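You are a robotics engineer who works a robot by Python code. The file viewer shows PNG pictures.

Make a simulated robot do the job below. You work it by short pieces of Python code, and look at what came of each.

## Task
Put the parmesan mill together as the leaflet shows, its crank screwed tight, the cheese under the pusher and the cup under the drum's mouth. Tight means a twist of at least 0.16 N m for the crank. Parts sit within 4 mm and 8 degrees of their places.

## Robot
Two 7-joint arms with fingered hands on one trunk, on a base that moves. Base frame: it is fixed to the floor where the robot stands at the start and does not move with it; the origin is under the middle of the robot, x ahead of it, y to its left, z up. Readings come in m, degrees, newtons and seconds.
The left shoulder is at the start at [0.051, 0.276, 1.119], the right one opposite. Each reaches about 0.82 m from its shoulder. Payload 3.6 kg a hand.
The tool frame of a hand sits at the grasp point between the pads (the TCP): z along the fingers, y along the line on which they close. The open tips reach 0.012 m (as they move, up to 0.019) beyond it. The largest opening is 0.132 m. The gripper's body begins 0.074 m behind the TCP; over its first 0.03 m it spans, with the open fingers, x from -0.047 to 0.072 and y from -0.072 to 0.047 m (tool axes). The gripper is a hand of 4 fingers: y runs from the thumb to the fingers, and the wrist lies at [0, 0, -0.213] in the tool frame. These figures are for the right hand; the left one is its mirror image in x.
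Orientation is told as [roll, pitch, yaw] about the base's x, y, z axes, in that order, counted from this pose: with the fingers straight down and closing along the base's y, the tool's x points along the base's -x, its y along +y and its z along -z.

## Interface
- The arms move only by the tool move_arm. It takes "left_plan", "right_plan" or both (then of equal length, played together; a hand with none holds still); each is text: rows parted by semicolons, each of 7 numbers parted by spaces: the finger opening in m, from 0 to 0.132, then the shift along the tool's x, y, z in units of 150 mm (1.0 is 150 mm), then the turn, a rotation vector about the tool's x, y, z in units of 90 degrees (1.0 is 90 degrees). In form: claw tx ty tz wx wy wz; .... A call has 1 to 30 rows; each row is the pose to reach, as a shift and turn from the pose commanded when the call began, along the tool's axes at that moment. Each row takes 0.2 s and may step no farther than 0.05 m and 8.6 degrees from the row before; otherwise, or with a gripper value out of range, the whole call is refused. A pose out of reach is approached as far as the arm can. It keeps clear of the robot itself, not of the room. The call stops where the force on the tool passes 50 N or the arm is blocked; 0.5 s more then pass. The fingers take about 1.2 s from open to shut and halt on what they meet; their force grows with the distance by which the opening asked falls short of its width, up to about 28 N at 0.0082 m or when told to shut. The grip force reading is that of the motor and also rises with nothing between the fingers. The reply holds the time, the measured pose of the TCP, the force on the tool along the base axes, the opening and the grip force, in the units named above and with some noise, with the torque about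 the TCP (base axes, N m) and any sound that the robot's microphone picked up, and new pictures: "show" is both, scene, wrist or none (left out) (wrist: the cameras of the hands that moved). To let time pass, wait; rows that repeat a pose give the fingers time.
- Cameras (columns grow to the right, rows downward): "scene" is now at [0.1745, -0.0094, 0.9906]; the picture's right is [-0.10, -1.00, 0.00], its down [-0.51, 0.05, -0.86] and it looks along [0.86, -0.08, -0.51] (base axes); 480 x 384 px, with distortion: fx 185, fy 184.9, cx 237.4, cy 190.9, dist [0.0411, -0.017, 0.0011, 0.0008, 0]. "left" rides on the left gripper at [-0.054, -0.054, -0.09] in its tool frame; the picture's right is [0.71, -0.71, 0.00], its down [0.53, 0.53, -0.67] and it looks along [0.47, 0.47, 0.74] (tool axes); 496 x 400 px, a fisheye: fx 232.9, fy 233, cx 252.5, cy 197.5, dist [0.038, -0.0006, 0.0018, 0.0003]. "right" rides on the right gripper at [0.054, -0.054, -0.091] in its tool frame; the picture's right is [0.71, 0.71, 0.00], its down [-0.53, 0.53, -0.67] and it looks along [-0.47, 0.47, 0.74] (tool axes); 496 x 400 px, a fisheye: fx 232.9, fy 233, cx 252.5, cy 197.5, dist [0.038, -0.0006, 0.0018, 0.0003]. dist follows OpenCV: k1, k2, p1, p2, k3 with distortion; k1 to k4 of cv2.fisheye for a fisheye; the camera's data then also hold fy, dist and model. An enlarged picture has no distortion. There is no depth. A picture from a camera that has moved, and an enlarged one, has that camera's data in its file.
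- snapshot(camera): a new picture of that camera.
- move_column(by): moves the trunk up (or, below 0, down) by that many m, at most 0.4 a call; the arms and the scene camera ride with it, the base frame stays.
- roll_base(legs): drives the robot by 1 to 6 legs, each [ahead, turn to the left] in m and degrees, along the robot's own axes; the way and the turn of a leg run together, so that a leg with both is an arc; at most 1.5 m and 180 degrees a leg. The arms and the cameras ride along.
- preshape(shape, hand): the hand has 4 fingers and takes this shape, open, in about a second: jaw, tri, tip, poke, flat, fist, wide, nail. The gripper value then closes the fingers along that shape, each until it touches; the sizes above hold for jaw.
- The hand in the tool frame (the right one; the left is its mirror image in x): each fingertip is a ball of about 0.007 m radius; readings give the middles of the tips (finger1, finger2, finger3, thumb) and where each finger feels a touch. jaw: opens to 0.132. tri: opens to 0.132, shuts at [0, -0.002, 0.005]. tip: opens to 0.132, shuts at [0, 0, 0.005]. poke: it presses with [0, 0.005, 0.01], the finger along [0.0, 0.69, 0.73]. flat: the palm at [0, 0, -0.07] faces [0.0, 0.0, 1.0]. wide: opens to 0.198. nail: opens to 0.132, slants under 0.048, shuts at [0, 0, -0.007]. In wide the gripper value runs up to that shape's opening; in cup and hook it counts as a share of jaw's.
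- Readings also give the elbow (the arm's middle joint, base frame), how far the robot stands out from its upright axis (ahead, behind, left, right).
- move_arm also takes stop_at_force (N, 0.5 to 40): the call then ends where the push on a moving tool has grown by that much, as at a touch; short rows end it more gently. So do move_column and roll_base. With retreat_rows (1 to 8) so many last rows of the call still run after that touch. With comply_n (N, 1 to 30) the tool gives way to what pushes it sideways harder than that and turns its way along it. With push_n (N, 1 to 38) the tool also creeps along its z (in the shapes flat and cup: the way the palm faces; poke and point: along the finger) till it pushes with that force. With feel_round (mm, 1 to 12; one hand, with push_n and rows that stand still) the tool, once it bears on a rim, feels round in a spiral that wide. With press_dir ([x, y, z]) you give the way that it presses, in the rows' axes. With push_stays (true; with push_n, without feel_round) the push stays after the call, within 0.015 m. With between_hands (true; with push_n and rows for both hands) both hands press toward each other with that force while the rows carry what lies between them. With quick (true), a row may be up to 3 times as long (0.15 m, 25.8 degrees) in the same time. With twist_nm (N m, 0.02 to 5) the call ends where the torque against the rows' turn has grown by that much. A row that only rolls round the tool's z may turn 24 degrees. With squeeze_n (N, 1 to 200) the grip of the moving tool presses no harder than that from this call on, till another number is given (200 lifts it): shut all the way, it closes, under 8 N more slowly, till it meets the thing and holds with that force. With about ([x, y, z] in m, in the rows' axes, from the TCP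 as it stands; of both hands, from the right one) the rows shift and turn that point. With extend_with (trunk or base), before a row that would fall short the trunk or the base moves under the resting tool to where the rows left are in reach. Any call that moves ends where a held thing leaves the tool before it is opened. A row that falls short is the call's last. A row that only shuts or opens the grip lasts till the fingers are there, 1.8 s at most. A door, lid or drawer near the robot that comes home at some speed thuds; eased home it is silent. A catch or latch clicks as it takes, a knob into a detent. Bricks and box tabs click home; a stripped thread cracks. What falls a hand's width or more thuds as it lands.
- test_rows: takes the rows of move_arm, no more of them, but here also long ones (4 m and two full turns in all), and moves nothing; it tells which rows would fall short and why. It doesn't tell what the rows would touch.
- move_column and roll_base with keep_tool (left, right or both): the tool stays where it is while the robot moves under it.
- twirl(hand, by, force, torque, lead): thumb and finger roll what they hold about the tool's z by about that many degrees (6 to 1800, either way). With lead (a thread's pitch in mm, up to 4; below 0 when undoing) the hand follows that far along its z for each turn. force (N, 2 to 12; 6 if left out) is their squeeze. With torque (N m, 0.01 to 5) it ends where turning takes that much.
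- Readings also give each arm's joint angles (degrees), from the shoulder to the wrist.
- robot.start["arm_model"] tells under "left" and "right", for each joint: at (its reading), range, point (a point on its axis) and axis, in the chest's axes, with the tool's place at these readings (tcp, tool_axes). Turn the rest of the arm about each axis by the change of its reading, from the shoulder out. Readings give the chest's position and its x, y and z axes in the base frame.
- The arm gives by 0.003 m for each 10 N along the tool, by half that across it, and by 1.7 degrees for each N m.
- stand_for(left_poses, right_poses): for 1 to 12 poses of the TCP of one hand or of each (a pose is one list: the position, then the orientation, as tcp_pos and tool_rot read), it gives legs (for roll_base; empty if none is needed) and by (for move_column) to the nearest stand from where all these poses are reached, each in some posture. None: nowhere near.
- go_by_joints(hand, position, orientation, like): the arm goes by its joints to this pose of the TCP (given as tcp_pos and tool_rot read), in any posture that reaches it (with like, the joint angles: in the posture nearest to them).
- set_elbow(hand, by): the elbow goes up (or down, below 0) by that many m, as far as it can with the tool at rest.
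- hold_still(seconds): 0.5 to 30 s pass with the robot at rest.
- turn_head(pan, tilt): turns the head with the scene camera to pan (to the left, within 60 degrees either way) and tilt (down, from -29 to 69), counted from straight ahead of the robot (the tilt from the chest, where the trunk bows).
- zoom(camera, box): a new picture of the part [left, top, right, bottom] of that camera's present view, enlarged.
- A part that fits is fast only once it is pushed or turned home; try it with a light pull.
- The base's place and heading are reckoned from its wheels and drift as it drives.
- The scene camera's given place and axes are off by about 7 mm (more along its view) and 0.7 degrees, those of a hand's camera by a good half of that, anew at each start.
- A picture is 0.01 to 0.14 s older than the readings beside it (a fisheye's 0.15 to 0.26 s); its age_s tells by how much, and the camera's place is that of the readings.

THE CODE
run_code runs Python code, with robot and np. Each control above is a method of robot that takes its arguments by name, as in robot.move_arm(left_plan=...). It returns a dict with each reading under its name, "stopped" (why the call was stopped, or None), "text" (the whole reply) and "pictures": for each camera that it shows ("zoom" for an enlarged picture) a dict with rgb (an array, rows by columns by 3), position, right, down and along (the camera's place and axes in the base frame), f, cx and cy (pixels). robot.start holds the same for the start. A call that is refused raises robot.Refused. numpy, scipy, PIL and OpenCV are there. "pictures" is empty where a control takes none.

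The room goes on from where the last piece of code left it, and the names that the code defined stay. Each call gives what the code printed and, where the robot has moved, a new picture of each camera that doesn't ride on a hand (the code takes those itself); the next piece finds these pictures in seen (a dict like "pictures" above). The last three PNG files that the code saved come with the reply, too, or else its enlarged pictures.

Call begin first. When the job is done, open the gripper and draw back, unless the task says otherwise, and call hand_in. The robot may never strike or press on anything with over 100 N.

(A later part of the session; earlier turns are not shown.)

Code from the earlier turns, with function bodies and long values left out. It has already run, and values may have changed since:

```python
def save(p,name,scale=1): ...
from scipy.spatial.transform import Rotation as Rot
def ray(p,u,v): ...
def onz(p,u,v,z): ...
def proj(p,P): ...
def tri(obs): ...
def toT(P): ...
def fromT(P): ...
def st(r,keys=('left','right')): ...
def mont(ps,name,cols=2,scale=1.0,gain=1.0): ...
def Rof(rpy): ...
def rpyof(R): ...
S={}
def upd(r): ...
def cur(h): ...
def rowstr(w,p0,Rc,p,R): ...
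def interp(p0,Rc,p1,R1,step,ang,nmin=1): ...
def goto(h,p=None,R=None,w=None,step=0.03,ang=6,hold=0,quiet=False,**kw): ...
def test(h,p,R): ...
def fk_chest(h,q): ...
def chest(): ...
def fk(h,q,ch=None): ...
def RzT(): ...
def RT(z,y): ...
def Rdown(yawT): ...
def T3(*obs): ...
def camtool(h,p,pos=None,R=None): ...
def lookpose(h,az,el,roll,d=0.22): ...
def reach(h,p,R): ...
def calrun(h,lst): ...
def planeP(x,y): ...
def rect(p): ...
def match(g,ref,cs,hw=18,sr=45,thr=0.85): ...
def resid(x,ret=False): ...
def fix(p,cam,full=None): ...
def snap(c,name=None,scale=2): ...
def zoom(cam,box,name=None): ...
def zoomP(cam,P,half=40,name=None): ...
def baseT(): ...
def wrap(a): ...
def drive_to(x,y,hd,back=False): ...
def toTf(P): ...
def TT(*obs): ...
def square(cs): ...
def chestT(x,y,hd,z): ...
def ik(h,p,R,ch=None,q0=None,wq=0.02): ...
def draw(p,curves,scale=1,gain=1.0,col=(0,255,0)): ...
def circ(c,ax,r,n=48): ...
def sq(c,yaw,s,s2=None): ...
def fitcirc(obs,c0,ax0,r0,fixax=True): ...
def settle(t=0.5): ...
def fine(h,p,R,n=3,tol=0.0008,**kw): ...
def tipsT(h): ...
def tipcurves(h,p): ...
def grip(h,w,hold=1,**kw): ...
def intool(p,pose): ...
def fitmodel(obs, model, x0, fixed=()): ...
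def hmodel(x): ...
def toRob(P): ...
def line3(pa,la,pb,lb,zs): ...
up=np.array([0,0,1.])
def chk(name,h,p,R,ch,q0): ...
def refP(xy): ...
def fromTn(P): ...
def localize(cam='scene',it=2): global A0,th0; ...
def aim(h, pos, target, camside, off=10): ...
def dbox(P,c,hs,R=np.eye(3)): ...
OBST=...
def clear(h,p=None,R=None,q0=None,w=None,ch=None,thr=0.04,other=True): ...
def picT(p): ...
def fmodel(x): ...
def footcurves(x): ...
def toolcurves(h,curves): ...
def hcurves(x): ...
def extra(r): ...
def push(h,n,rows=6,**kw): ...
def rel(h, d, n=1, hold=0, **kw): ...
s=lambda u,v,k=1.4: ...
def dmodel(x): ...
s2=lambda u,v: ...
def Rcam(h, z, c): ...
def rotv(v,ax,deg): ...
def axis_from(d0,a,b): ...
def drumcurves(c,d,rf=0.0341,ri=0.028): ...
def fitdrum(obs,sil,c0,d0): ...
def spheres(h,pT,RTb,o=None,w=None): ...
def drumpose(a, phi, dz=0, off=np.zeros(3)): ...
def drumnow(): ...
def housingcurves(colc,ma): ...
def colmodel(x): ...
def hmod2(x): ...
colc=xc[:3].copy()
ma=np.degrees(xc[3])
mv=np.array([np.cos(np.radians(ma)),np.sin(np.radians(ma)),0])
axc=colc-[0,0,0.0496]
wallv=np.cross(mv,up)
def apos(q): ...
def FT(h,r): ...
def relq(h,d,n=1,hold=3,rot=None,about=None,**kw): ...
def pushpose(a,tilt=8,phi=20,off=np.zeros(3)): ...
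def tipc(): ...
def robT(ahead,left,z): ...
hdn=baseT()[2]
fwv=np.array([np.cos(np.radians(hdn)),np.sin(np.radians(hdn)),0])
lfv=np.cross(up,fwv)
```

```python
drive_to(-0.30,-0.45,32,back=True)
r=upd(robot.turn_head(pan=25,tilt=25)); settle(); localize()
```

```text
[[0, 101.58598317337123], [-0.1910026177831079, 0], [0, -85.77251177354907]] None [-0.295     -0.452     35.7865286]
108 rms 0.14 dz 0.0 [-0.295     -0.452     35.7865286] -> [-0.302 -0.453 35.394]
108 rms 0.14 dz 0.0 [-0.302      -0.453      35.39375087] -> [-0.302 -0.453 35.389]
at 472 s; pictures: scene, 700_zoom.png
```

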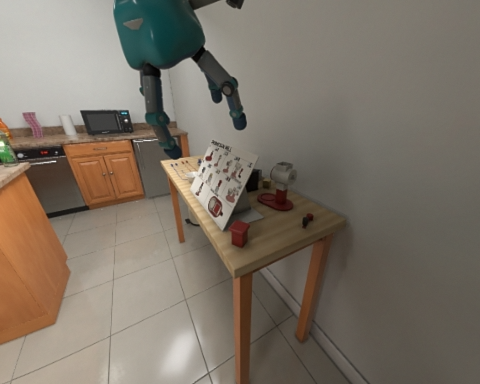

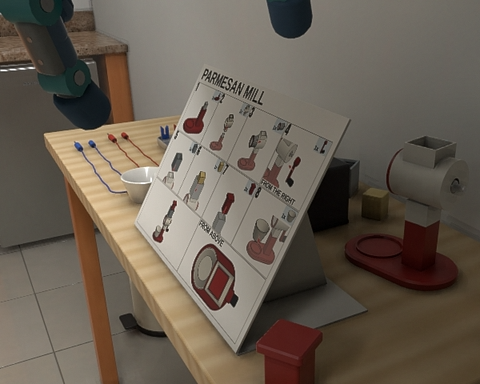

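```python
r=upd(robot.roll_base(legs=[[0,-7],[0.255,0]])); print(r['stopped'],baseT())
r=upd(robot.turn_head(pan=25,tilt=30)); settle(); localize()
goto('right',fromT(robT(0.50,-0.02,1.22)),Rdown(baseT()[2]),step=0.03,ang=7); clear('right'); print(S['stands out'],toRob(S['right_elbow']))
```

```text
None [-0.073      -0.336      28.28906647]
103 rms 0.15 dz 0.0001 [-0.073      -0.336      28.28906647] -> [-0.073 -0.336 28.451]
104 rms 0.15 dz 0.0001 [-0.073    -0.336    28.451374] -> [-0.073 -0.336 28.448]
t=479.0 stopped=None base=[0.0171, -0.2892, 0.3]
 right: pos=[0.5183, -0.3083, 1.2202] rot=[0.2, -0.1, 0.5] F=[0.0, 0.0, -0.1] T=[0.0, 0.0, 0.01] w=0.1071 gf=0.0 q=[86.8, 20.3, -60.4, 69.6, 83.5, -100.5, -25.3]
right [  87.   20.  -61.   70.   83. -100.  -25.] e 0.0 elbow [ 0.365 -0.402  1.384] []
[0.576, 0.259, 0.569, 0.353] [ 0.35421388 -0.26565829  1.3912    ]
at 479 s; pictures: scene, 707_zoom.png
```

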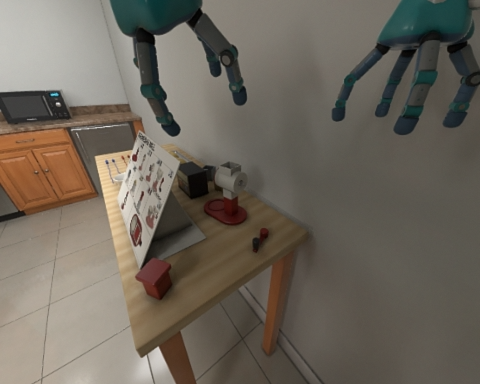

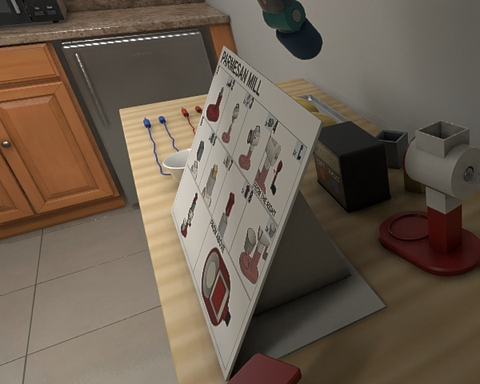

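```python
r=upd(robot.roll_base(legs=[[0,30.5],[0.072,0]])); print(r['stopped'],baseT())
r=upd(robot.turn_head(pan=0,tilt=35)); settle(); print(toT(cur('right')[0]),toT(cur('left')[0]))
ph=snap('scene','a.png')
zk2=zoomP('scene',fromT([0.39,0.09,0.85]),28); zk3=zoomP('scene',fromT(axc-0.02*mv),32)
mont([zk2,draw(zk3,housingcurves(colc,ma))],'z1.png',scale=1.4,gain=1.6)
```

```text
None [-2.10000000e-02 -2.77000000e-01  5.87480081e+01]
[0.26 0.14 1.22] [-1.000e-03  1.780e-01  1.248e+00]
at 484 s; pictures: scene, a.png, z1.png
```

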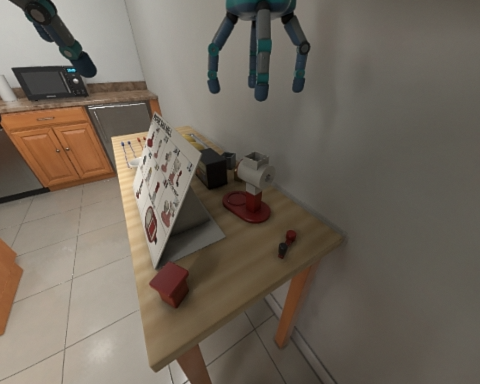

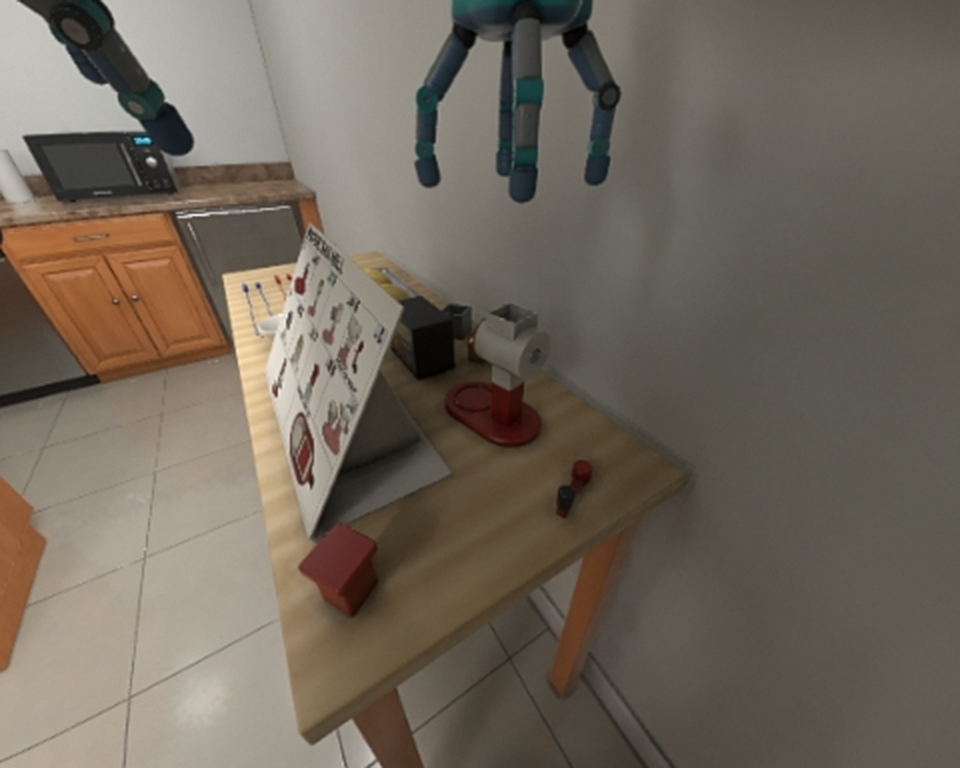

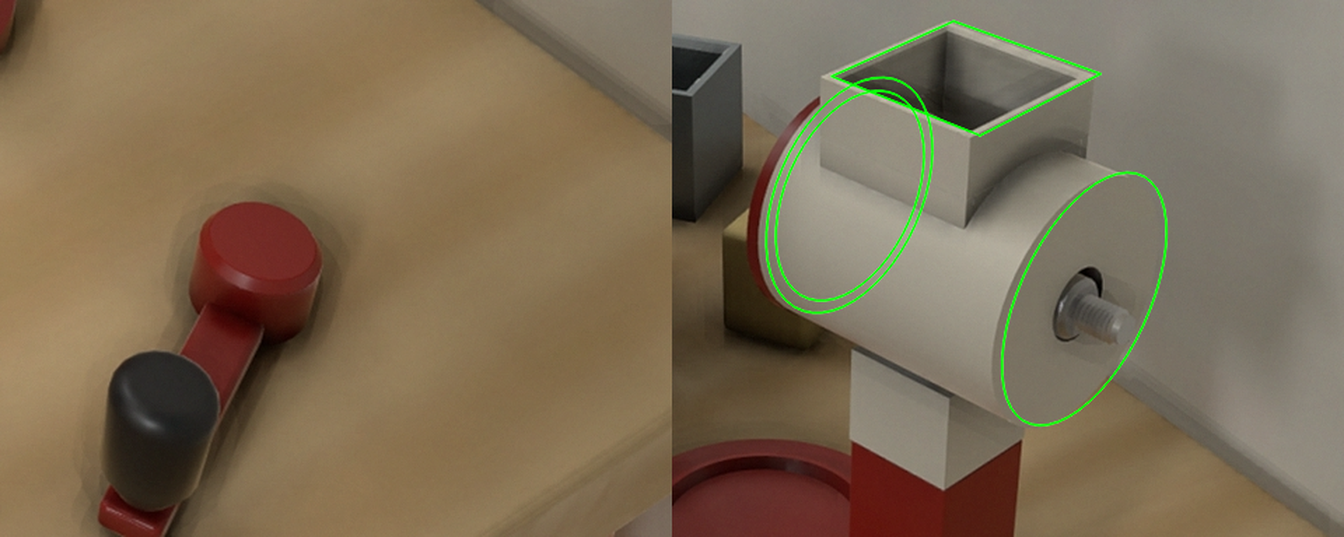

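```python
p,R=cur('left'); goto('left',fromT([-0.05,0.15,1.36]),R,step=0.04,quiet=True)
goto('right',fromT([0.38,0.07,1.20]),Rdown(45),step=0.03,ang=7); clear('right')
r=upd(robot.move_column(by=-0.14)); print(r['stopped'],S['chest position']); clear('right'); clear('left')
goto('right',fromT([0.40,0.08,0.97]),Rdown(45),w=0.07,step=0.025,ang=7); settle(); clear('right')
g1=snap('right','wr.png')
zk1=zoomP('right',fromT([0.39,0.085,0.85]),70)
zk2=zoomP('scene',fromT([0.385,0.08,0.85]),30)
mont([zk1,zk2],'z1.png',scale=1.4,gain=1.6)
```

```text
t=486.6 stopped=stopped in row 5 (right hand): the arm was blocked (forearm on something outside); the commanded pose is now the measured one base=[0.0906, -0.2621, 30.6]
 right: pos=[0.5928, -0.1179, 1.2027] rot=[0.1, -0.2, 20.0] F=[-0.3, -0.2, -0.5] T=[-0.02, -0.03, 0.04] w=0.1071 gf=0.0 q=[77.9, 36.0, -57.8, 83.9, 83.0, -101.1, -18.0]
right [  78.   36.  -58.   83.   83. -101.  -18.] e 0.0 elbow [ 0.469 -0.175  1.363] ['wall:upper -4']
the arm was blocked (no touch is felt); the commanded pose is now the measured one [0.0929, -0.2625, 1.3578]
right [  77.   35.  -56.   83.   81. -102.  -19.] e 0.0 elbow [ 0.467 -0.174  1.343] ['wall:upper -2']
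left [ 82.  76. -39. 141. -86. 101.  -7.] e 0.0 elbow [-0.357  0.179  1.45 ] []
t=489.9 stopped=None base=[0.0907, -0.2621, 30.6]
 right: pos=[0.6311, -0.1475, 0.97] rot=[0.0, -0.1, 16.8] F=[1.0, -0.3, -0.1] T=[0.01, -0.01, -0.03] w=0.07 gf=0.1 q=[58.7, 30.1, -63.9, 68.9, 66.6, -81.3, -28.8]
right [ 59.  30. -64.  69.  67. -81. -29.] e 0.0 elbow [ 0.453 -0.201  1.238] ['wall:upper 12']
at 490 s; pictures: scene, wr.png, z1.png
```

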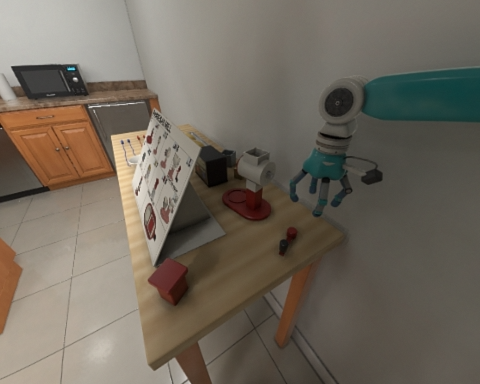

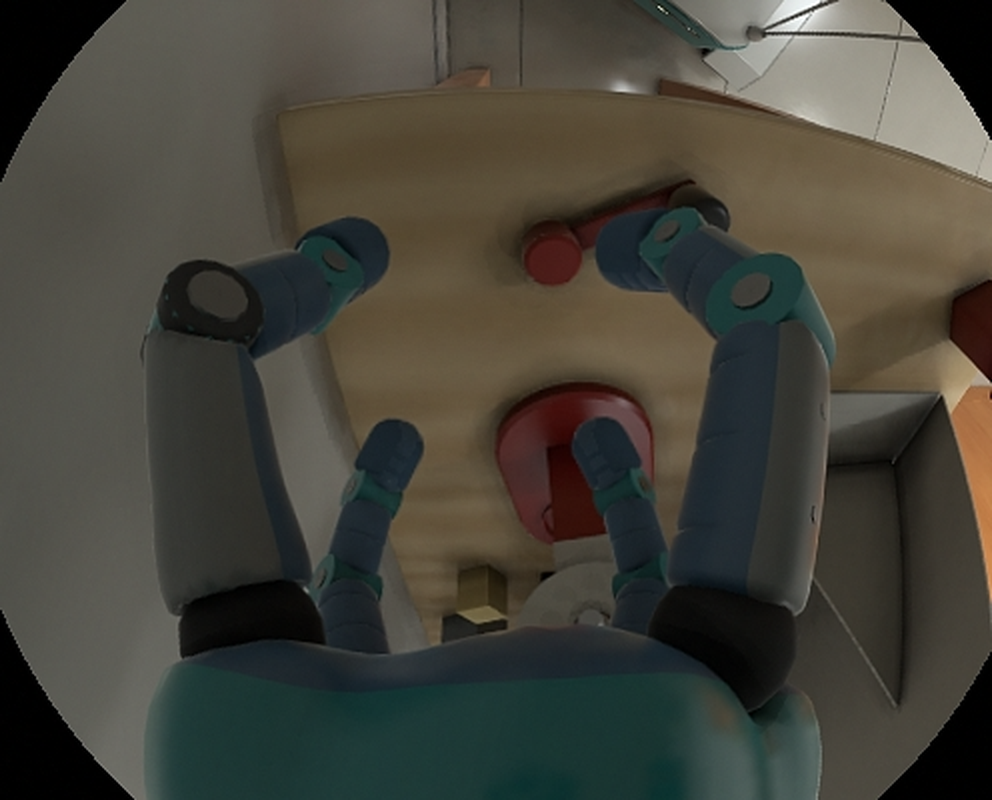

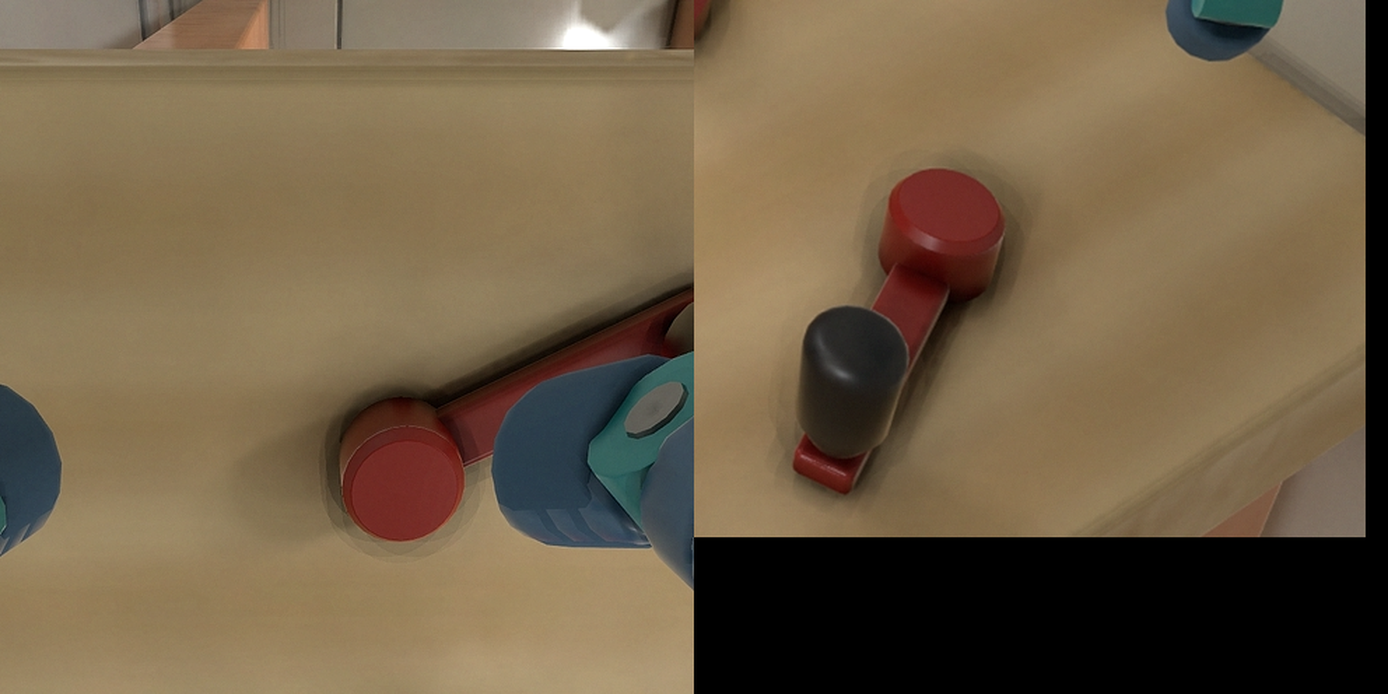

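```python
r=upd(robot.set_elbow(hand='right',by=-0.05)); print(r['stopped']); clear('right')
def clearance(h,p,R,q0=None,w=None,skip=()):
    q,e,o=ik(h,p,R,None,q0); nm,P,rr=spheres(h,toTf(p),R,o,w); best=(9,'')
    for k,f in OBST.items():
        d=f(P)-rr
        for i in np.argsort(d):
            if (k+':'+nm[i]) in skip or k in skip: continue
            if d[i]<best[0]: best=(d[i],k+':'+nm[i])
            break
    return best,q,e,toTf(o[3])
class Halt(Exception): pass
def sgo(h,p=None,R=None,seg=0.04,segang=12,margin=0.012,skip=(),**kw):
    p0,Rc=cur(h); p=p0 if p is None else np.array(p); R=Rc if R is None else R
    path=interp(p0,Rc,p,R,seg,segang)
    for a,b in path:
        (d,n),q,e,el=clearance(h,a,b,w=kw.get('w'),skip=skip)
        if d<margin or e>3: raise Halt(f'{h}: predicted {n} {d*1000:.0f} mm, ik err {e:.1f} at {toT(a)} elbow {el.round(3)}')
        r=goto(h,a,b,quiet=True,**{'step':0.015,'ang':4,**kw})
        if r['stopped']: raise Halt(r['stopped'])
    clear(h); return r
a_,b_=picT(zk1),picT(zk2)
def kmodel(x):
    c=np.array([x[0],x[1],0]); return {'top':circ(c+[0,0,x[2]],up,x[3],64),'ch':circ(c+[0,0,x[4]],up,x[5],64),'bot':circ(c+[0,0,x[6]],up,x[5],64)}
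obs=[(a_,'top',[s(*a) for a in[(350,490),(404,443),(458,490),(405,541),(366,455),(443,455)]]),(b_,'top',[s2(*a) for a in[(896,203),(945,169),(1000,213),(950,241),(912,228),(985,183)]]),
(a_,'ch',[s(*a) for a in[(400,426),(355,447),(450,445),(465,480)]]),(b_,'ch',[s2(*a) for a in[(889,213),(915,246),(955,255),(1004,225)]]),
(a_,'bot',[s(*a) for a in[(395,397),(355,415),(430,405)]]),(b_,'bot',[s2(*a) for a in[(879,255),(960,302),(985,291)]])]
xk=fitmodel(obs,kmodel,[0.39,0.1,0.856,0.011,0.854,0.013,0.838])
hub=np.array([xk[0],xk[1],0])
for uv in [(797,452),(847,475),(893,263),(949,287)]: print(toTf(onz(zk2,*s2(*uv),0.845)).round(4))
for uv in [(438,417),(465,465),(690,297)]: print(toTf(onz(zk1,*s(*uv),0.845)).round(4))
print('knob top',toTf(onz(zk2,*s2(854,335),0.88)).round(4))
```

```text
None
right [ 50.  24. -46.  68.  51. -91. -35.] e 0.0 elbow [ 0.429 -0.209  1.195] ['wall:upper 36']
x [0.3754 0.1016 0.8595 0.0121 0.8561 0.0138 0.839 ] rms 0.73 max 1.47
[0.3042 0.073  0.845 ]
[0.3095 0.0626 0.845 ]
[0.3615 0.102  0.845 ]
[0.3677 0.0892 0.845 ]
[0.3668 0.0912 0.845 ]
[0.3594 0.1026 0.845 ]
[0.316  0.0662 0.845 ]
knob top [0.3137 0.0718 0.88  ]
at 492 s; pictures: scene
```

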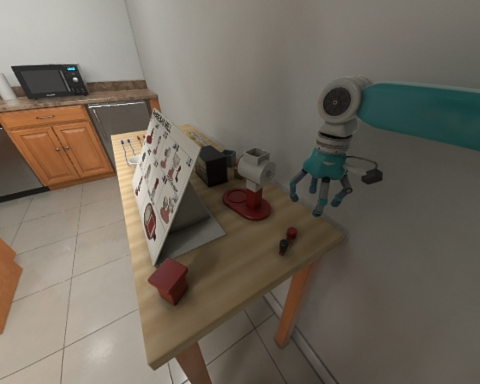

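```python
def Rmill(): return np.stack([mv,-wallv,up],1)
MILLTOP=[0.05]
OBST['mill']=lambda P:np.min([dbox(P,axc+0.0*mv,np.array([0.045,0.035,0.035]),Rmill()),dbox(P,axc+MILLTOP[0]/2*up,np.array([0.03,0.03,MILLTOP[0]/2]),Rmill()),dbox(P,axc-0.085*up,np.array([0.018,0.018,0.06]),Rmill()),dbox(P,axc-0.05*mv,np.array([0.012,0.005,0.005]),Rmill())],0)
sgo('right',fromT([hub[0],hub[1],0.91]),Rdown(71),w=0.048)
fine('right',fromT([hub[0],hub[1],0.895]),Rdown(71))
zk3=zoomP('right',fromT([hub[0],hub[1],0.855]),60)
zk4=zoomP('scene',fromT([hub[0]-0.02,hub[1],0.88]),40)
mont([draw(z,list(kmodel(xk).values()),gain=1.6) for z in(zk3,zk4)],'z1.png',scale=1.4)
```

```text
right [ 53.  15. -53.  51.  52. -80. -63.] e 0.0 elbow [ 0.389 -0.178  1.193] ['mill:finger 39']
right at [0.3753 0.1017 0.8936] err mm [-0.1  0.1 -1.4] deg [ 0.16 -0.16  0.05] F [0.0, 0.07, -0.1]
at 499 s; pictures: scene, z1.png
```

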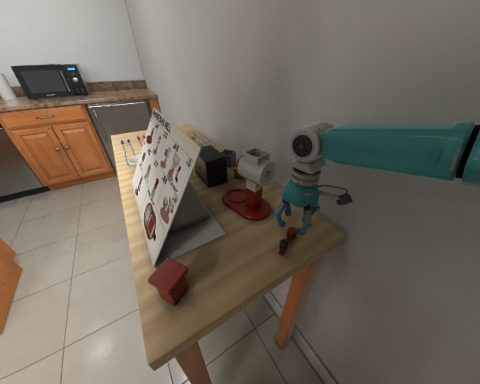

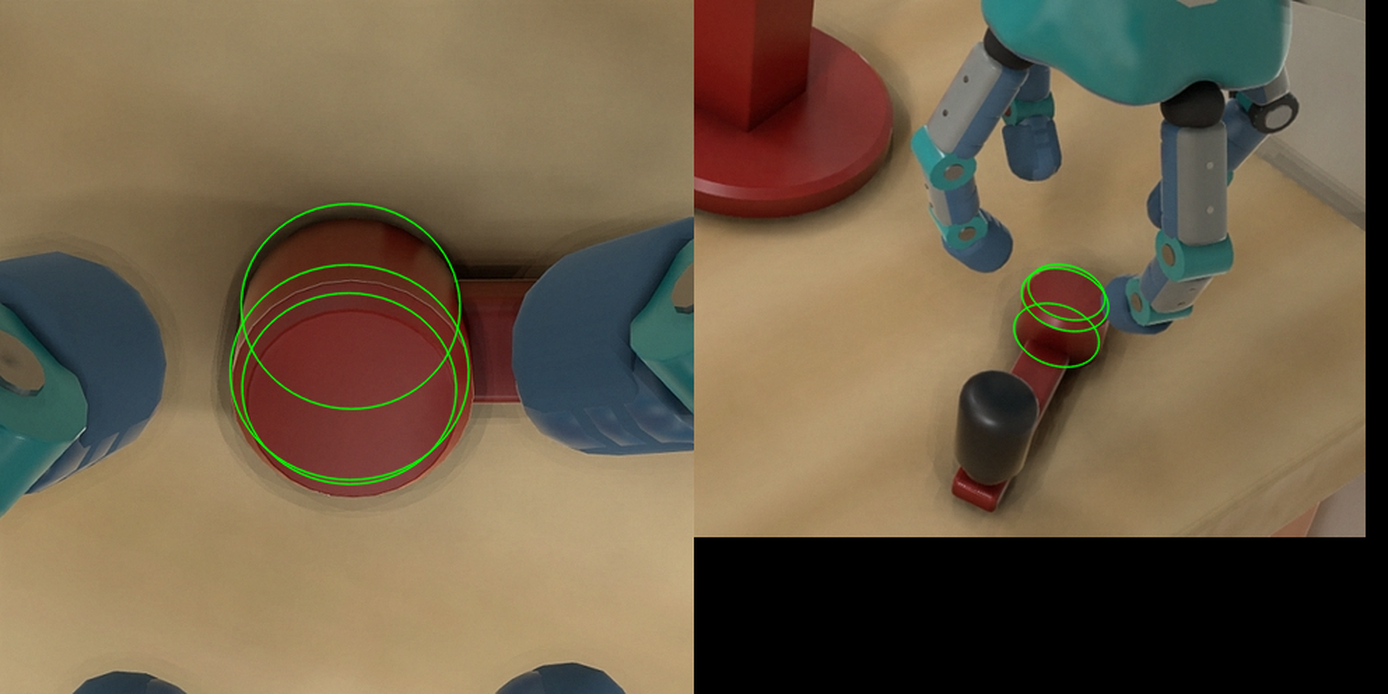

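```python
hub=hub+0.0016*np.array([np.cos(np.radians(116)),np.sin(np.radians(116)),0])+0.0004*np.array([np.cos(np.radians(206)),np.sin(np.radians(206)),0])
grip('right',0.042,2)
r=goto('right',fromT([hub[0],hub[1],0.865]),Rdown(71),step=0.006,stop_at_force=3); clear('right')
fine('right',fromT([hub[0],hub[1],0.8555]),Rdown(71),stop_at_force=3)
zk3=zoomP('right',fromT([hub[0],hub[1],0.855]),70)
grip('right',0.024,3,squeeze_n=4)
grip('right',0.018,3,squeeze_n=12)
zk5=zoomP('right',fromT([hub[0],hub[1],0.855]),70)
zk4=zoomP('scene',fromT([hub[0]-0.02,hub[1],0.87]),32)
mont([zk3,zk5,zk4],'z1.png',cols=3,gain=1.6)
```

```text
right w 0.0406 gf 0.0 F [-0.3, 0.3, -0.4] None [[0.0266, 0.0001, 0.0052], [0.0, 0.0272, 0.0054], [-0.0272, -0.0002, 0.0048], [0.0003, -0.0279, 0.0054]] []
t=501.7 stopped=None base=[0.0906, -0.2621, 30.6]
 right: pos=[0.6208, -0.1137, 0.8674] rot=[0.5, 0.2, 43.0] F=[0.3, 0.1, -0.2] T=[0.01, 0.0, -0.02] w=0.0413 gf=0.0 q=[53.2, 9.7, -52.7, 37.1, 51.7, -72.1, -69.6]
right [ 53.   9. -53.  36.  52. -72. -70.] e 0.0 elbow [ 0.361 -0.164  1.188] ['table:finger 15', 'mill:palm 38']
right at [0.3728 0.102  0.8554] err mm [-1.5 -0.9 -0.1] deg [0.03 0.09 0.05] F [-0.46, 0.15, 0.18]
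right w 0.0257 gf 4.3 F [-0.8, 0.5, -0.8] None [[0.019, -0.0002, 0.0052], [0.0008, 0.019, 0.0045], [-0.0184, -0.0006, 0.0054], [-0.0002, -0.0178, 0.0045]] ['right_touch: [[0.0137, 0.0004, 0.0058], [0.0007, 0.0134, 0.005], [-0.0131, -0.0008, 0.0045], [-0.0013, -0.0131, 0.0045]]']
right w 0.0253 gf 11.9 F [0.4, 0.2, -0.6] None [[0.0181, 0.0005, 0.0046], [-0.0001, 0.0181, 0.004], [-0.0169, -0.0002, 0.0038], [-0.0001, -0.0166, 0.0046]] ['right_touch: [[0.0137, 0.0012, 0.0043], [0.0008, 0.0135, 0.0037], [-0.0127, -0.0012, 0.0038], [-0.0014, -0.0135, 0.0041]]']
at 508 s; pictures: scene, z1.png
```

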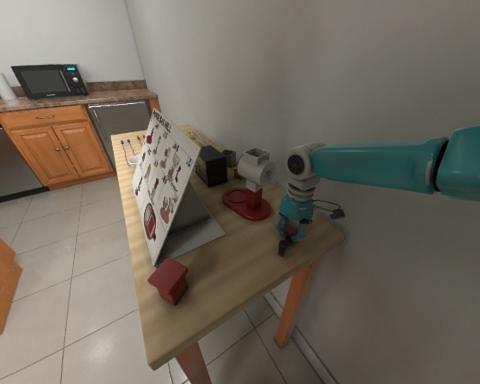

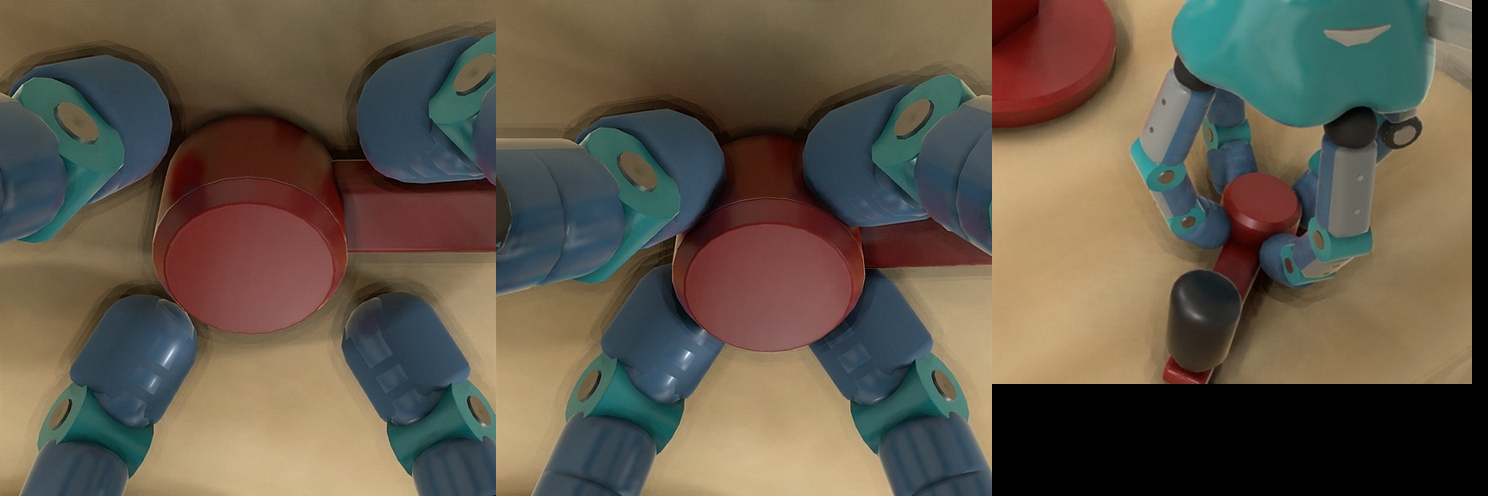

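```python
p,R=cur('right')
goto('right',p+[0,0,0.012],R,step=0.004,quiet=True)
sgo('right',p+[0,0,0.07],R); r=settle(); print(r['right_mean force'],r.get('right_touch'))
r=upd(robot.roll_base(legs=[[-0.115,0]])); print(r['stopped'],baseT()); clear('right')
sgo('right',fromT([0.32,0.06,1.10]),R)
r=upd(robot.move_column(by=-0.13)); print(r['stopped'],S['chest position']); clear('right'); clear('left')
for c in (up,-up,wallv,-wallv):
    print(c.round(1),reach('right',fromT(axc-0.12*mv),Rcam('right',mv,c))[1][:120].split('\n')[0]); clear('right',fromT(axc-0.12*mv),Rcam('right',mv,c))
```

```text
right [ 53.  16. -52.  54.  51. -82. -62.] e 0.0 elbow [ 0.393 -0.18   1.193] ['mill:finger 38']
[-0.04, 0.09, -0.08] [[0.0141, 0.001, 0.0039], [0.0013, 0.0145, 0.0036], [-0.0126, -0.0008, 0.0038], [-0.0012, -0.0132, 0.0048]]
None [-0.077      -0.376      59.24800811]
right [ 53.  16. -52.  54.  51. -82. -62.] e 0.0 elbow [ 0.33  -0.28   1.195] []
right [ 71.  16. -44.  51.  58. -98. -63.] e 0.0 elbow [ 0.334 -0.228  1.288] []
None [-0.0045, -0.3202, 1.2282]
right [  69.   14.  -36.   52.   50. -102.  -65.] e 0.0 elbow [ 0.328 -0.226  1.143] []
left [ 77.  72. -31. 141. -86. 107.  -6.] e 0.0 elbow [-0.403  0.092  1.296] []
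[0. 0. 1.] every row is in reach
right [  86.   30. -141.   63.  -67.  -59.  -31.] e 0.0 elbow [ 0.389 -0.251  1.217] []
[-0. -0. -1.] every row is in reach
right [  36.    2.   13.   62.   82.  -47. -127.] e 0.0 elbow [ 0.275 -0.32   0.989] []
[ 1.   0.2 -0. ] every row is in reach
right [ 48.  35. -55.  63.  17.  19. -92.] e 0.0 elbow [ 0.411 -0.354  1.071] ['wall:cam 30']
[-1.  -0.2  0. ] every row is in reach
right [ 36.  -1.  18.  62.  78. -50. -38.] e 0.0 elbow [ 0.265 -0.313  0.99 ] []
at 521 s; pictures: scene
```

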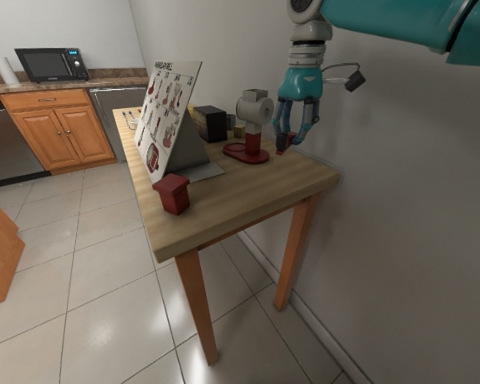

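```python
Rs0=Rcam('right',mv,-up)
sgo('right',fromT(axc-0.13*mv),Rs0,segang=10)
pO,RO=aim('left',[0.29,0.12,1.17],axc-0.06*mv,[0.3,0.3,1],8)
clear('left',pO,RO); print(reach('left',pO,RO)[1][:200])
```

```text
right [  33.   10.   -0.   65.   94.  -40. -125.] e 0.0 elbow [ 0.305 -0.346  0.986] []
left [  94.   13.  -58.   61. -123.   79.    4.] e 0.0 elbow [-0.088  0.037  1.271] []
every row is in reach
left fingertips at the last pose, as now bent (base frame): [[0.577, -0.009, 1.192], [0.51, -0.026, 1.139], [0.533, -0.111, 1.141], [0.6, -0.092, 1.193]]
at 532 s; pictures: scene
```

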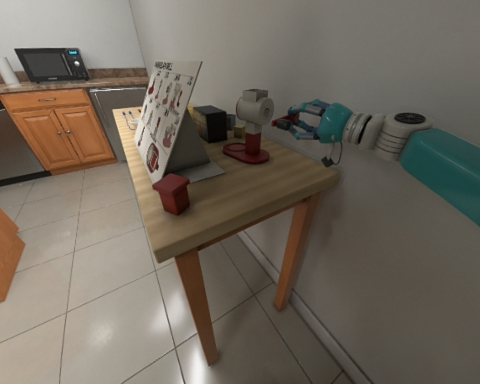

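```python
print(toT(cur('left')[0]))
sgo('left',fromT([0.15,0.05,1.23]),RO,seg=0.06,segang=15,step=0.03,ang=7)
sgo('left',pO,RO,seg=0.06,step=0.03)
r=upd(robot.turn_head(pan=-8,tilt=15)); settle(1)
sA=zoomP('scene',fromT(axc-0.055*mv),32); sB=zoomP('left',fromT(axc-0.055*mv),62); sC=zoomP('right',fromT(axc-0.05*mv),70)
mont([draw(z,housingcurves(colc,ma),gain=1.4) for z in(sA,sB,sC)],'z1.png',cols=3)
mont([sA,sB],'z2.png',scale=1.4,gain=1.5)
```

```text
[-0.113  0.052  1.214]
left [  94.   36.  -55.  106. -112.   94.   25.] e 0.0 elbow [-0.191  0.092  1.31 ] []
left [  96.   14.  -63.   61. -119.   76.    6.] e 0.0 elbow [-0.091  0.038  1.284] []
at 542 s; pictures: scene, z1.png, z2.png
```

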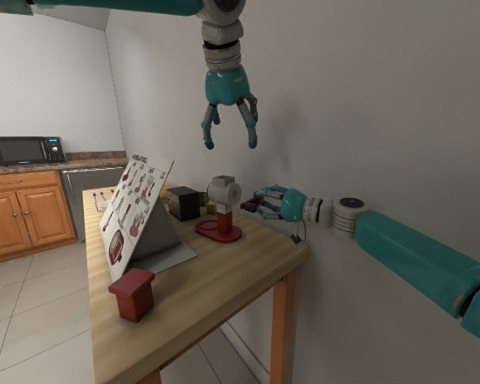

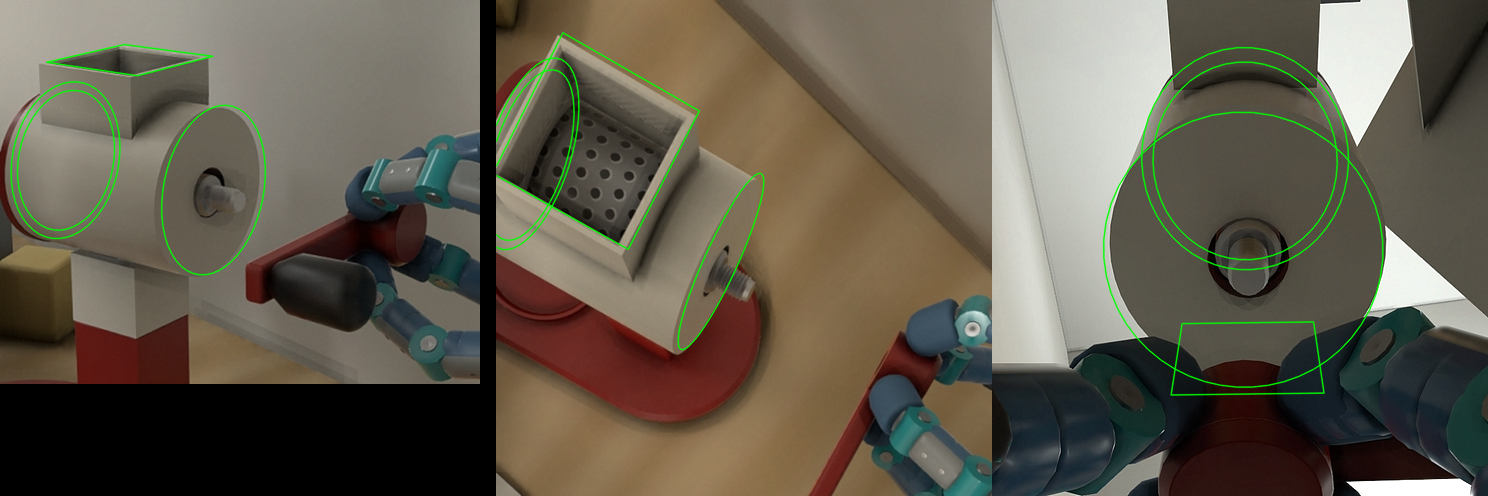

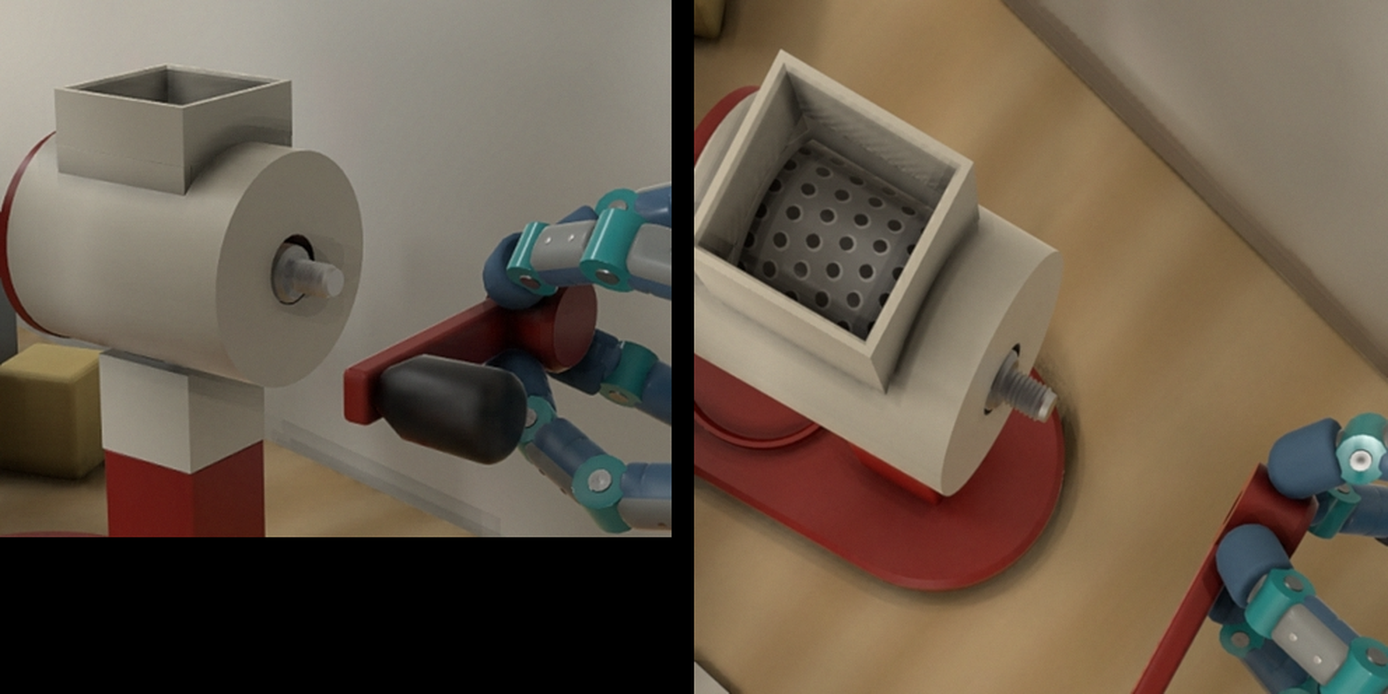

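```python
def hmod3(x):
    M=hmod2(x); m=np.array([np.cos(x[3]),np.sin(x[3]),0]); a=x[:3]-[0,0,0.0496]
    M['back']=circ(a-x[4]*m,m,0.035,96); M['tip']=a-x[5]*m+x[6]*np.cross(m,up)+x[7]*up; return M
a_,b_,c_=picT(sA),picT(sB),picT(sC)
obs=[(a_,k,[s(*v)]) for k,v in {'+ +':(56,89),'+ -':(167,65),'- -':(292,82),'- +':(184,107),'tip':(333,281)}.items()]+[(b_,k,[s(*v)]) for k,v in {'+ -':(86,50),'- -':(279,163),'- +':(174,356),'tip':(353,404)}.items()]
obs+=[(a_,'back',[s(*a) for a in[(217,300),(240,205),(305,151),(363,230),(335,340),(272,387)]]),(b_,'back',[s(*a) for a in[(365,255),(250,493)]]),(c_,'tip',[(256,278)]),(c_,'back',[(119,255),(392,250),(256,117)])]
xc=fitmodel(obs,hmod3,[*colc,np.radians(ma),0.044,0.062,0,0],fixed=[(6,500),(7,500)]); print(np.degrees(xc[3]))
tipS=hmod3(xc)['tip']; print('tip',tipS)
colc=xc[:3].copy(); ma=0.5*(np.degrees(xc[3])+ma); mv=np.array([np.cos(np.radians(ma)),np.sin(np.radians(ma)),0]); axc=colc-[0,0,0.0496]; wallv=np.cross(mv,up); B=np.stack([mv,wallv,up])
TT((sA,*s(333,281)),(sB,*s(353,404)),(sC,256,278))
def rollR(deg): return Rcam('right',mv,-up)@Rot.from_euler('z',deg,degrees=True).as_matrix()
print(S['right_joint angles'],[l for l in r['text'].split('\n') if 'allow' in l])
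goto('right',fromT(tipS-0.030*mv),rollR(0),step=0.01,stop_at_force=2)
RV=[]
for deg in (0,90,180,270):
    fine('right',fromT(tipS-0.030*mv),rollR(deg),ang=8,n=2); 
    RV.append((deg,cur('right'),zoomP('left',fromT(tipS-0.015*mv),62),zoomP('right',fromT(tipS),50),zoomP('scene',fromT(tipS-0.015*mv),36),S['right_joint angles']))
print([v[5] for v in RV])
mont([v[2] for v in RV],'z1.png',scale=1.4,gain=1.5); mont([v[3] for v in RV],'z2.png',gain=1.5)
```

```text
x [ 3.5020e-01  2.4670e-01  1.0381e+00  1.8133e+00  4.3600e-02  5.7900e-02
  2.0000e-04 -1.6000e-03] rms 0.55 max 1.9
103.89240229763945
tip [0.36428286 0.19054029 0.98689544]
[0.3644 0.1906 0.9867] [0.5 0.5 0.4]
[32.8, 9.7, -0.3, 65.2, 93.5, -39.5, -125.0] []
t=544.0 stopped=None base=[-0.0074, -0.3198, 30.8]
 right: pos=[0.6416, -0.0611, 0.987] rot=[90.2, -44.8, -14.2] F=[0.3, -0.2, -0.3] T=[0.0, -0.02, -0.02] w=0.0251 gf=12.1 q=[40.1, 5.8, 1.8, 53.0, 96.0, -38.7, -133.2]
right at [0.3709 0.1618 0.9866] err mm [-0.6  0.4 -0.3] deg [-0.39 -0.2  -0.  ] F [0.1, 0.04, -0.26]
right at [0.3708 0.1621 0.9875] err mm [-0.7  0.7  0.6] deg [0.18 0.15 0.01] F [0.07, 0.39, -0.33]
right at [0.3708 0.1627 0.9865] err mm [-0.7  1.3 -0.4] deg [0.09 0.23 0.06] F [-0.08, -0.03, -0.52]
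right at [0.3708 0.1632 0.9863] err mm [-0.7  1.8 -0.6] deg [ 0.02 -0.1  -0.08] F [0.23, 0.03, -0.11]
[[40.5, 6.0, 1.5, 52.7, 95.5, -38.5, -132.7], [40.6, 7.3, -1.4, 52.5, 99.8, -36.8, -44.0], [41.0, 10.6, -8.1, 52.5, 107.4, -33.8, 45.1], [41.8, 14.7, -17.1, 53.0, 118.1, -29.2, 132.4]]
at 562 s; pictures: scene, z1.png, z2.png
```

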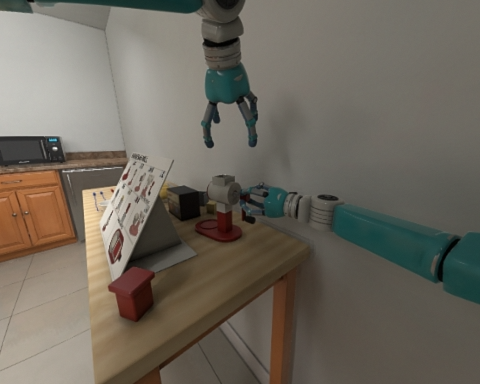

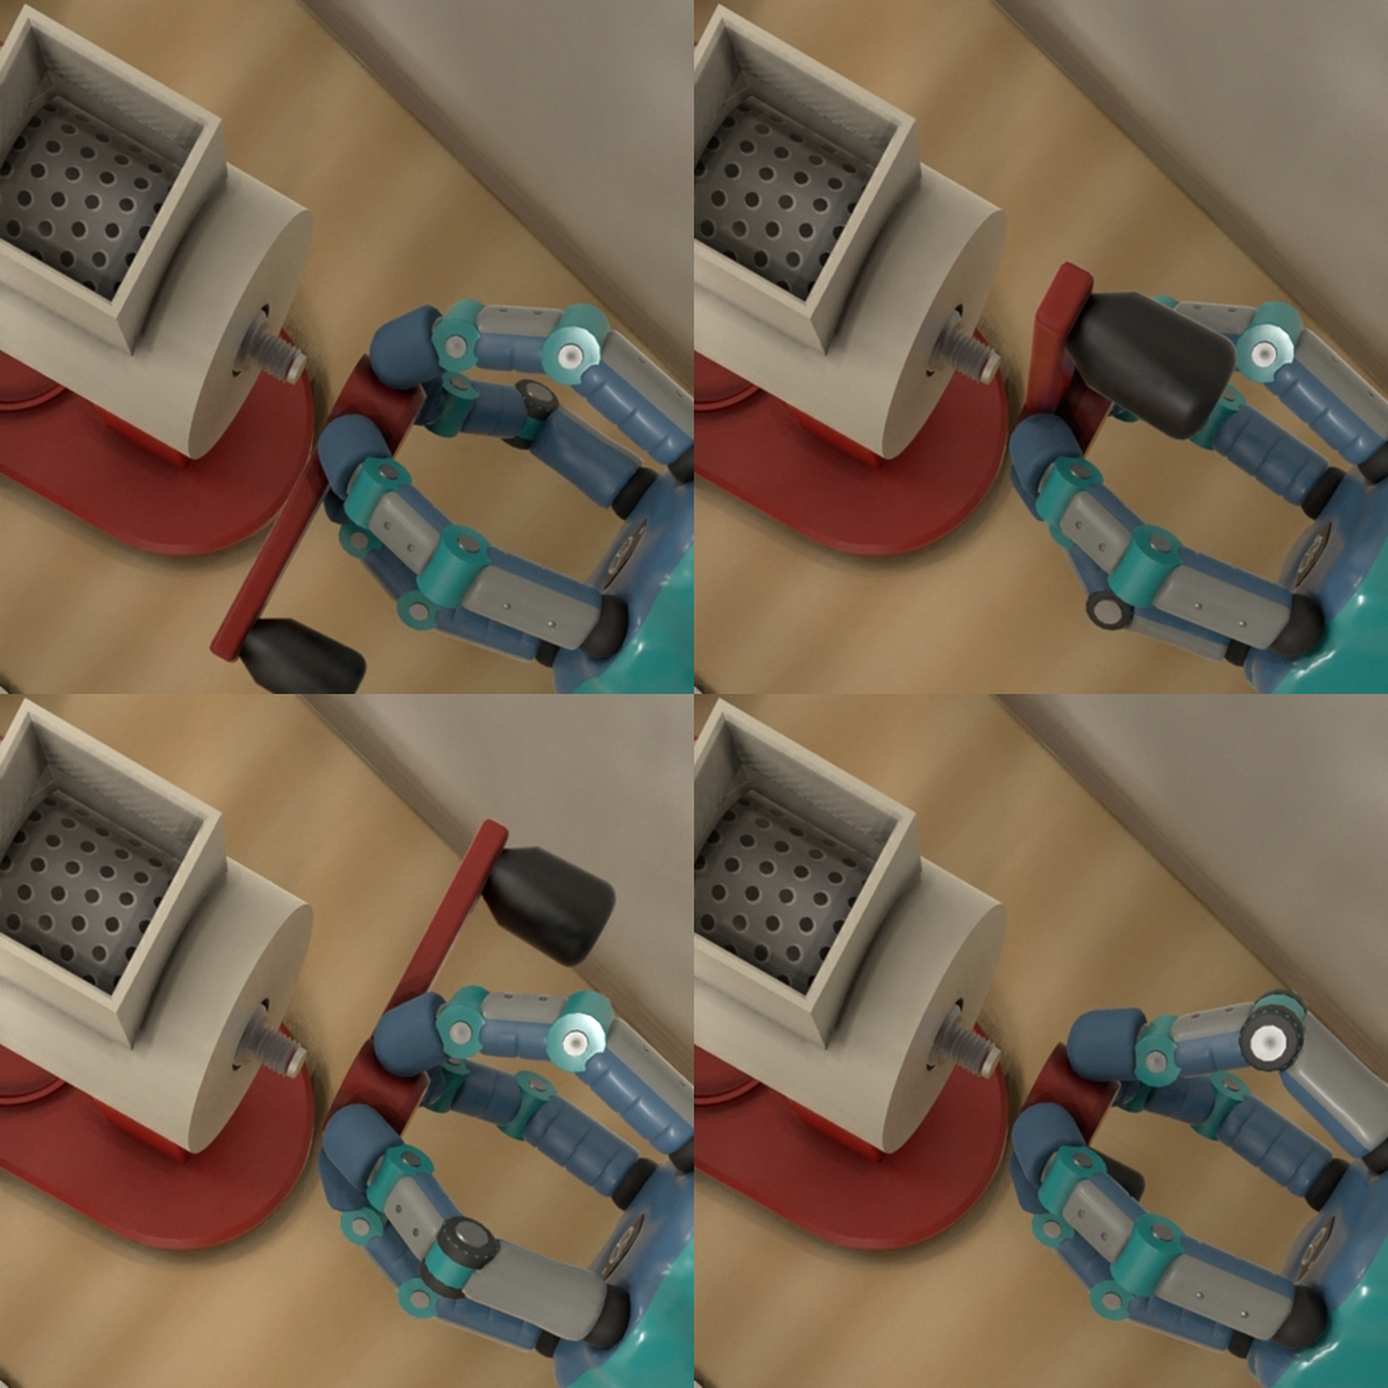

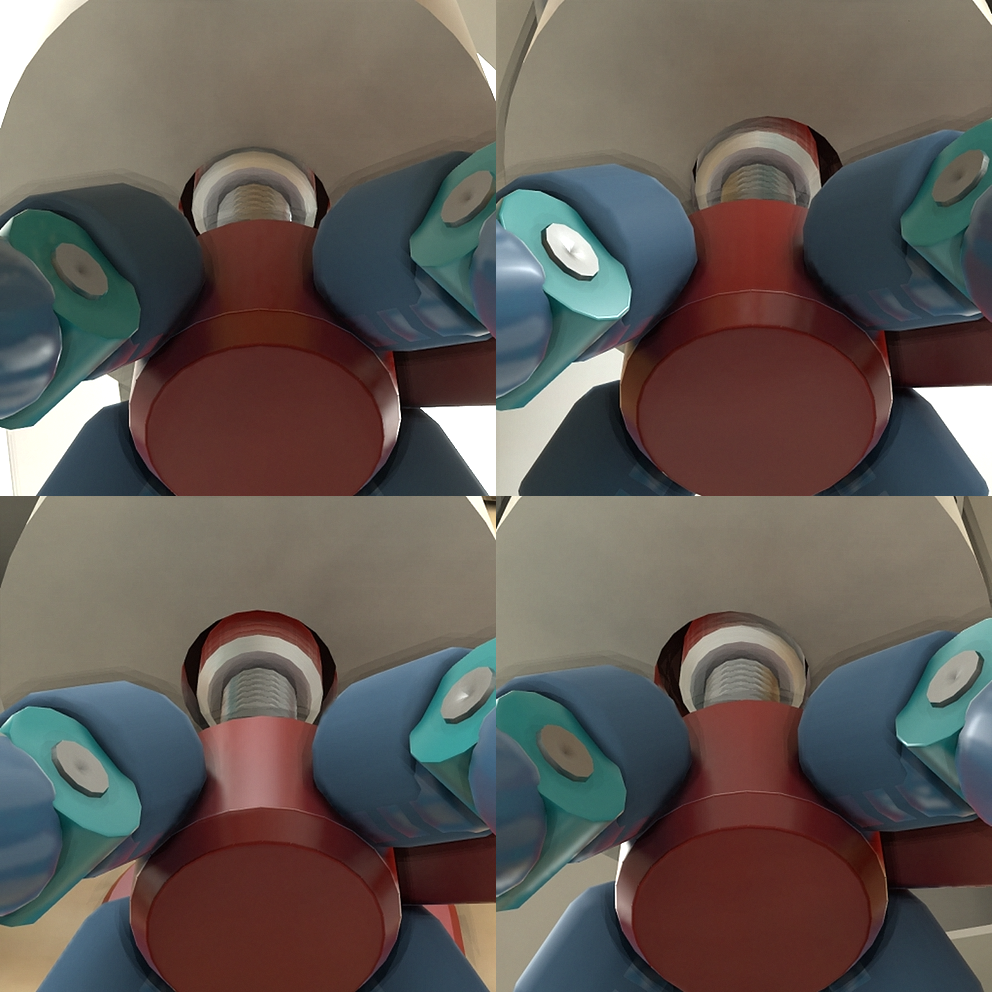

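```python
tipS=tipS+0.001*up
kt=np.array([1,1,0])/np.sqrt(2)   # knob side in the tool frame (picture's right)
print('knob dir at roll 0',(RzT().T@rollR(0)@kt).round(2))
hax=np.array([0,0,1.])*np.cos(np.radians(2.0))-kt*np.sin(np.radians(2.0))   # hub axis in the tool frame
Cfix=Rot.align_vectors([[0,0,1.]],[hax])[0].as_matrix()
def hubpose(gap,deg):
    R=rollR(deg)@Cfix; face=np.array([0,0,0.005])+0.0115*hax
    return fromT(tipS-gap*mv)-R@face,R
def gapnow():
    p,R=cur('right'); return (B@(toTf(p+R@(np.array([0,0,0.005])+0.0115*hax))-tipS)*1000).round(1)
for deg in (180,90,0,-20):
    goto('right',*hubpose(0.012,deg),ang=8,quiet=True)
fine('right',*hubpose(0.004,-20),stop_at_force=2); clear('right')
r=settle(1); F0=FT('right',r); print(F0,gapnow())
for k in range(8):
    r=relq('right',0.0015*mv,1,hold=3)
    F=B@(FT('right',r)-F0); print(gapnow(),F.round(1),r['stopped'],extra(r))
    if F[0]<-2 or r['stopped']: break
sB=zoomP('left',fromT(tipS),40); sC=zoomP('right',fromT(tipS),50)
mont([sB,sC],'z1.png',scale=1.4,gain=1.5)
```

```text
knob dir at roll 0 [-0.97 -0.24 -0.  ]
right at [0.3696 0.1703 0.9874] err mm [ 0.2 -0.4 -0.6] deg [ 0.24 -0.05  0.15] F [0.23, -0.23, -0.52]
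right [  44.    5.    5.   46.   96.  -42. -157.] e 0.0 elbow [ 0.298 -0.291  1.026] ['mill:finger 5']
[-0.04717508  0.08817319 -0.38      ] [-4.4  0.2 -0.5]
[-2.7 -2.1  1.1] [ 0.1  0.  -0.2] None []
[-1.3 -1.8  1.2] [0.1 0.  0.2] None []
[ 0.6 -0.5  1. ] [-0.4  0.3 -0.1] None []
[ 3.4 -0.4 -0.2] [-0.3  0.5 -0.2] None []
[ 4.4 -1.8  0.4] [-0.4 -0.2  0.1] None []
[ 4.9 -2.1  0. ] [-0.5  0.3  0.1] None []
[ 6.4 -0.8  0.9] [-0.6  0.1 -0.1] None []
[ 8.  -3.9  0.4] [-0.2  0.1  0.2] None []
at 588 s; pictures: scene, z1.png
```

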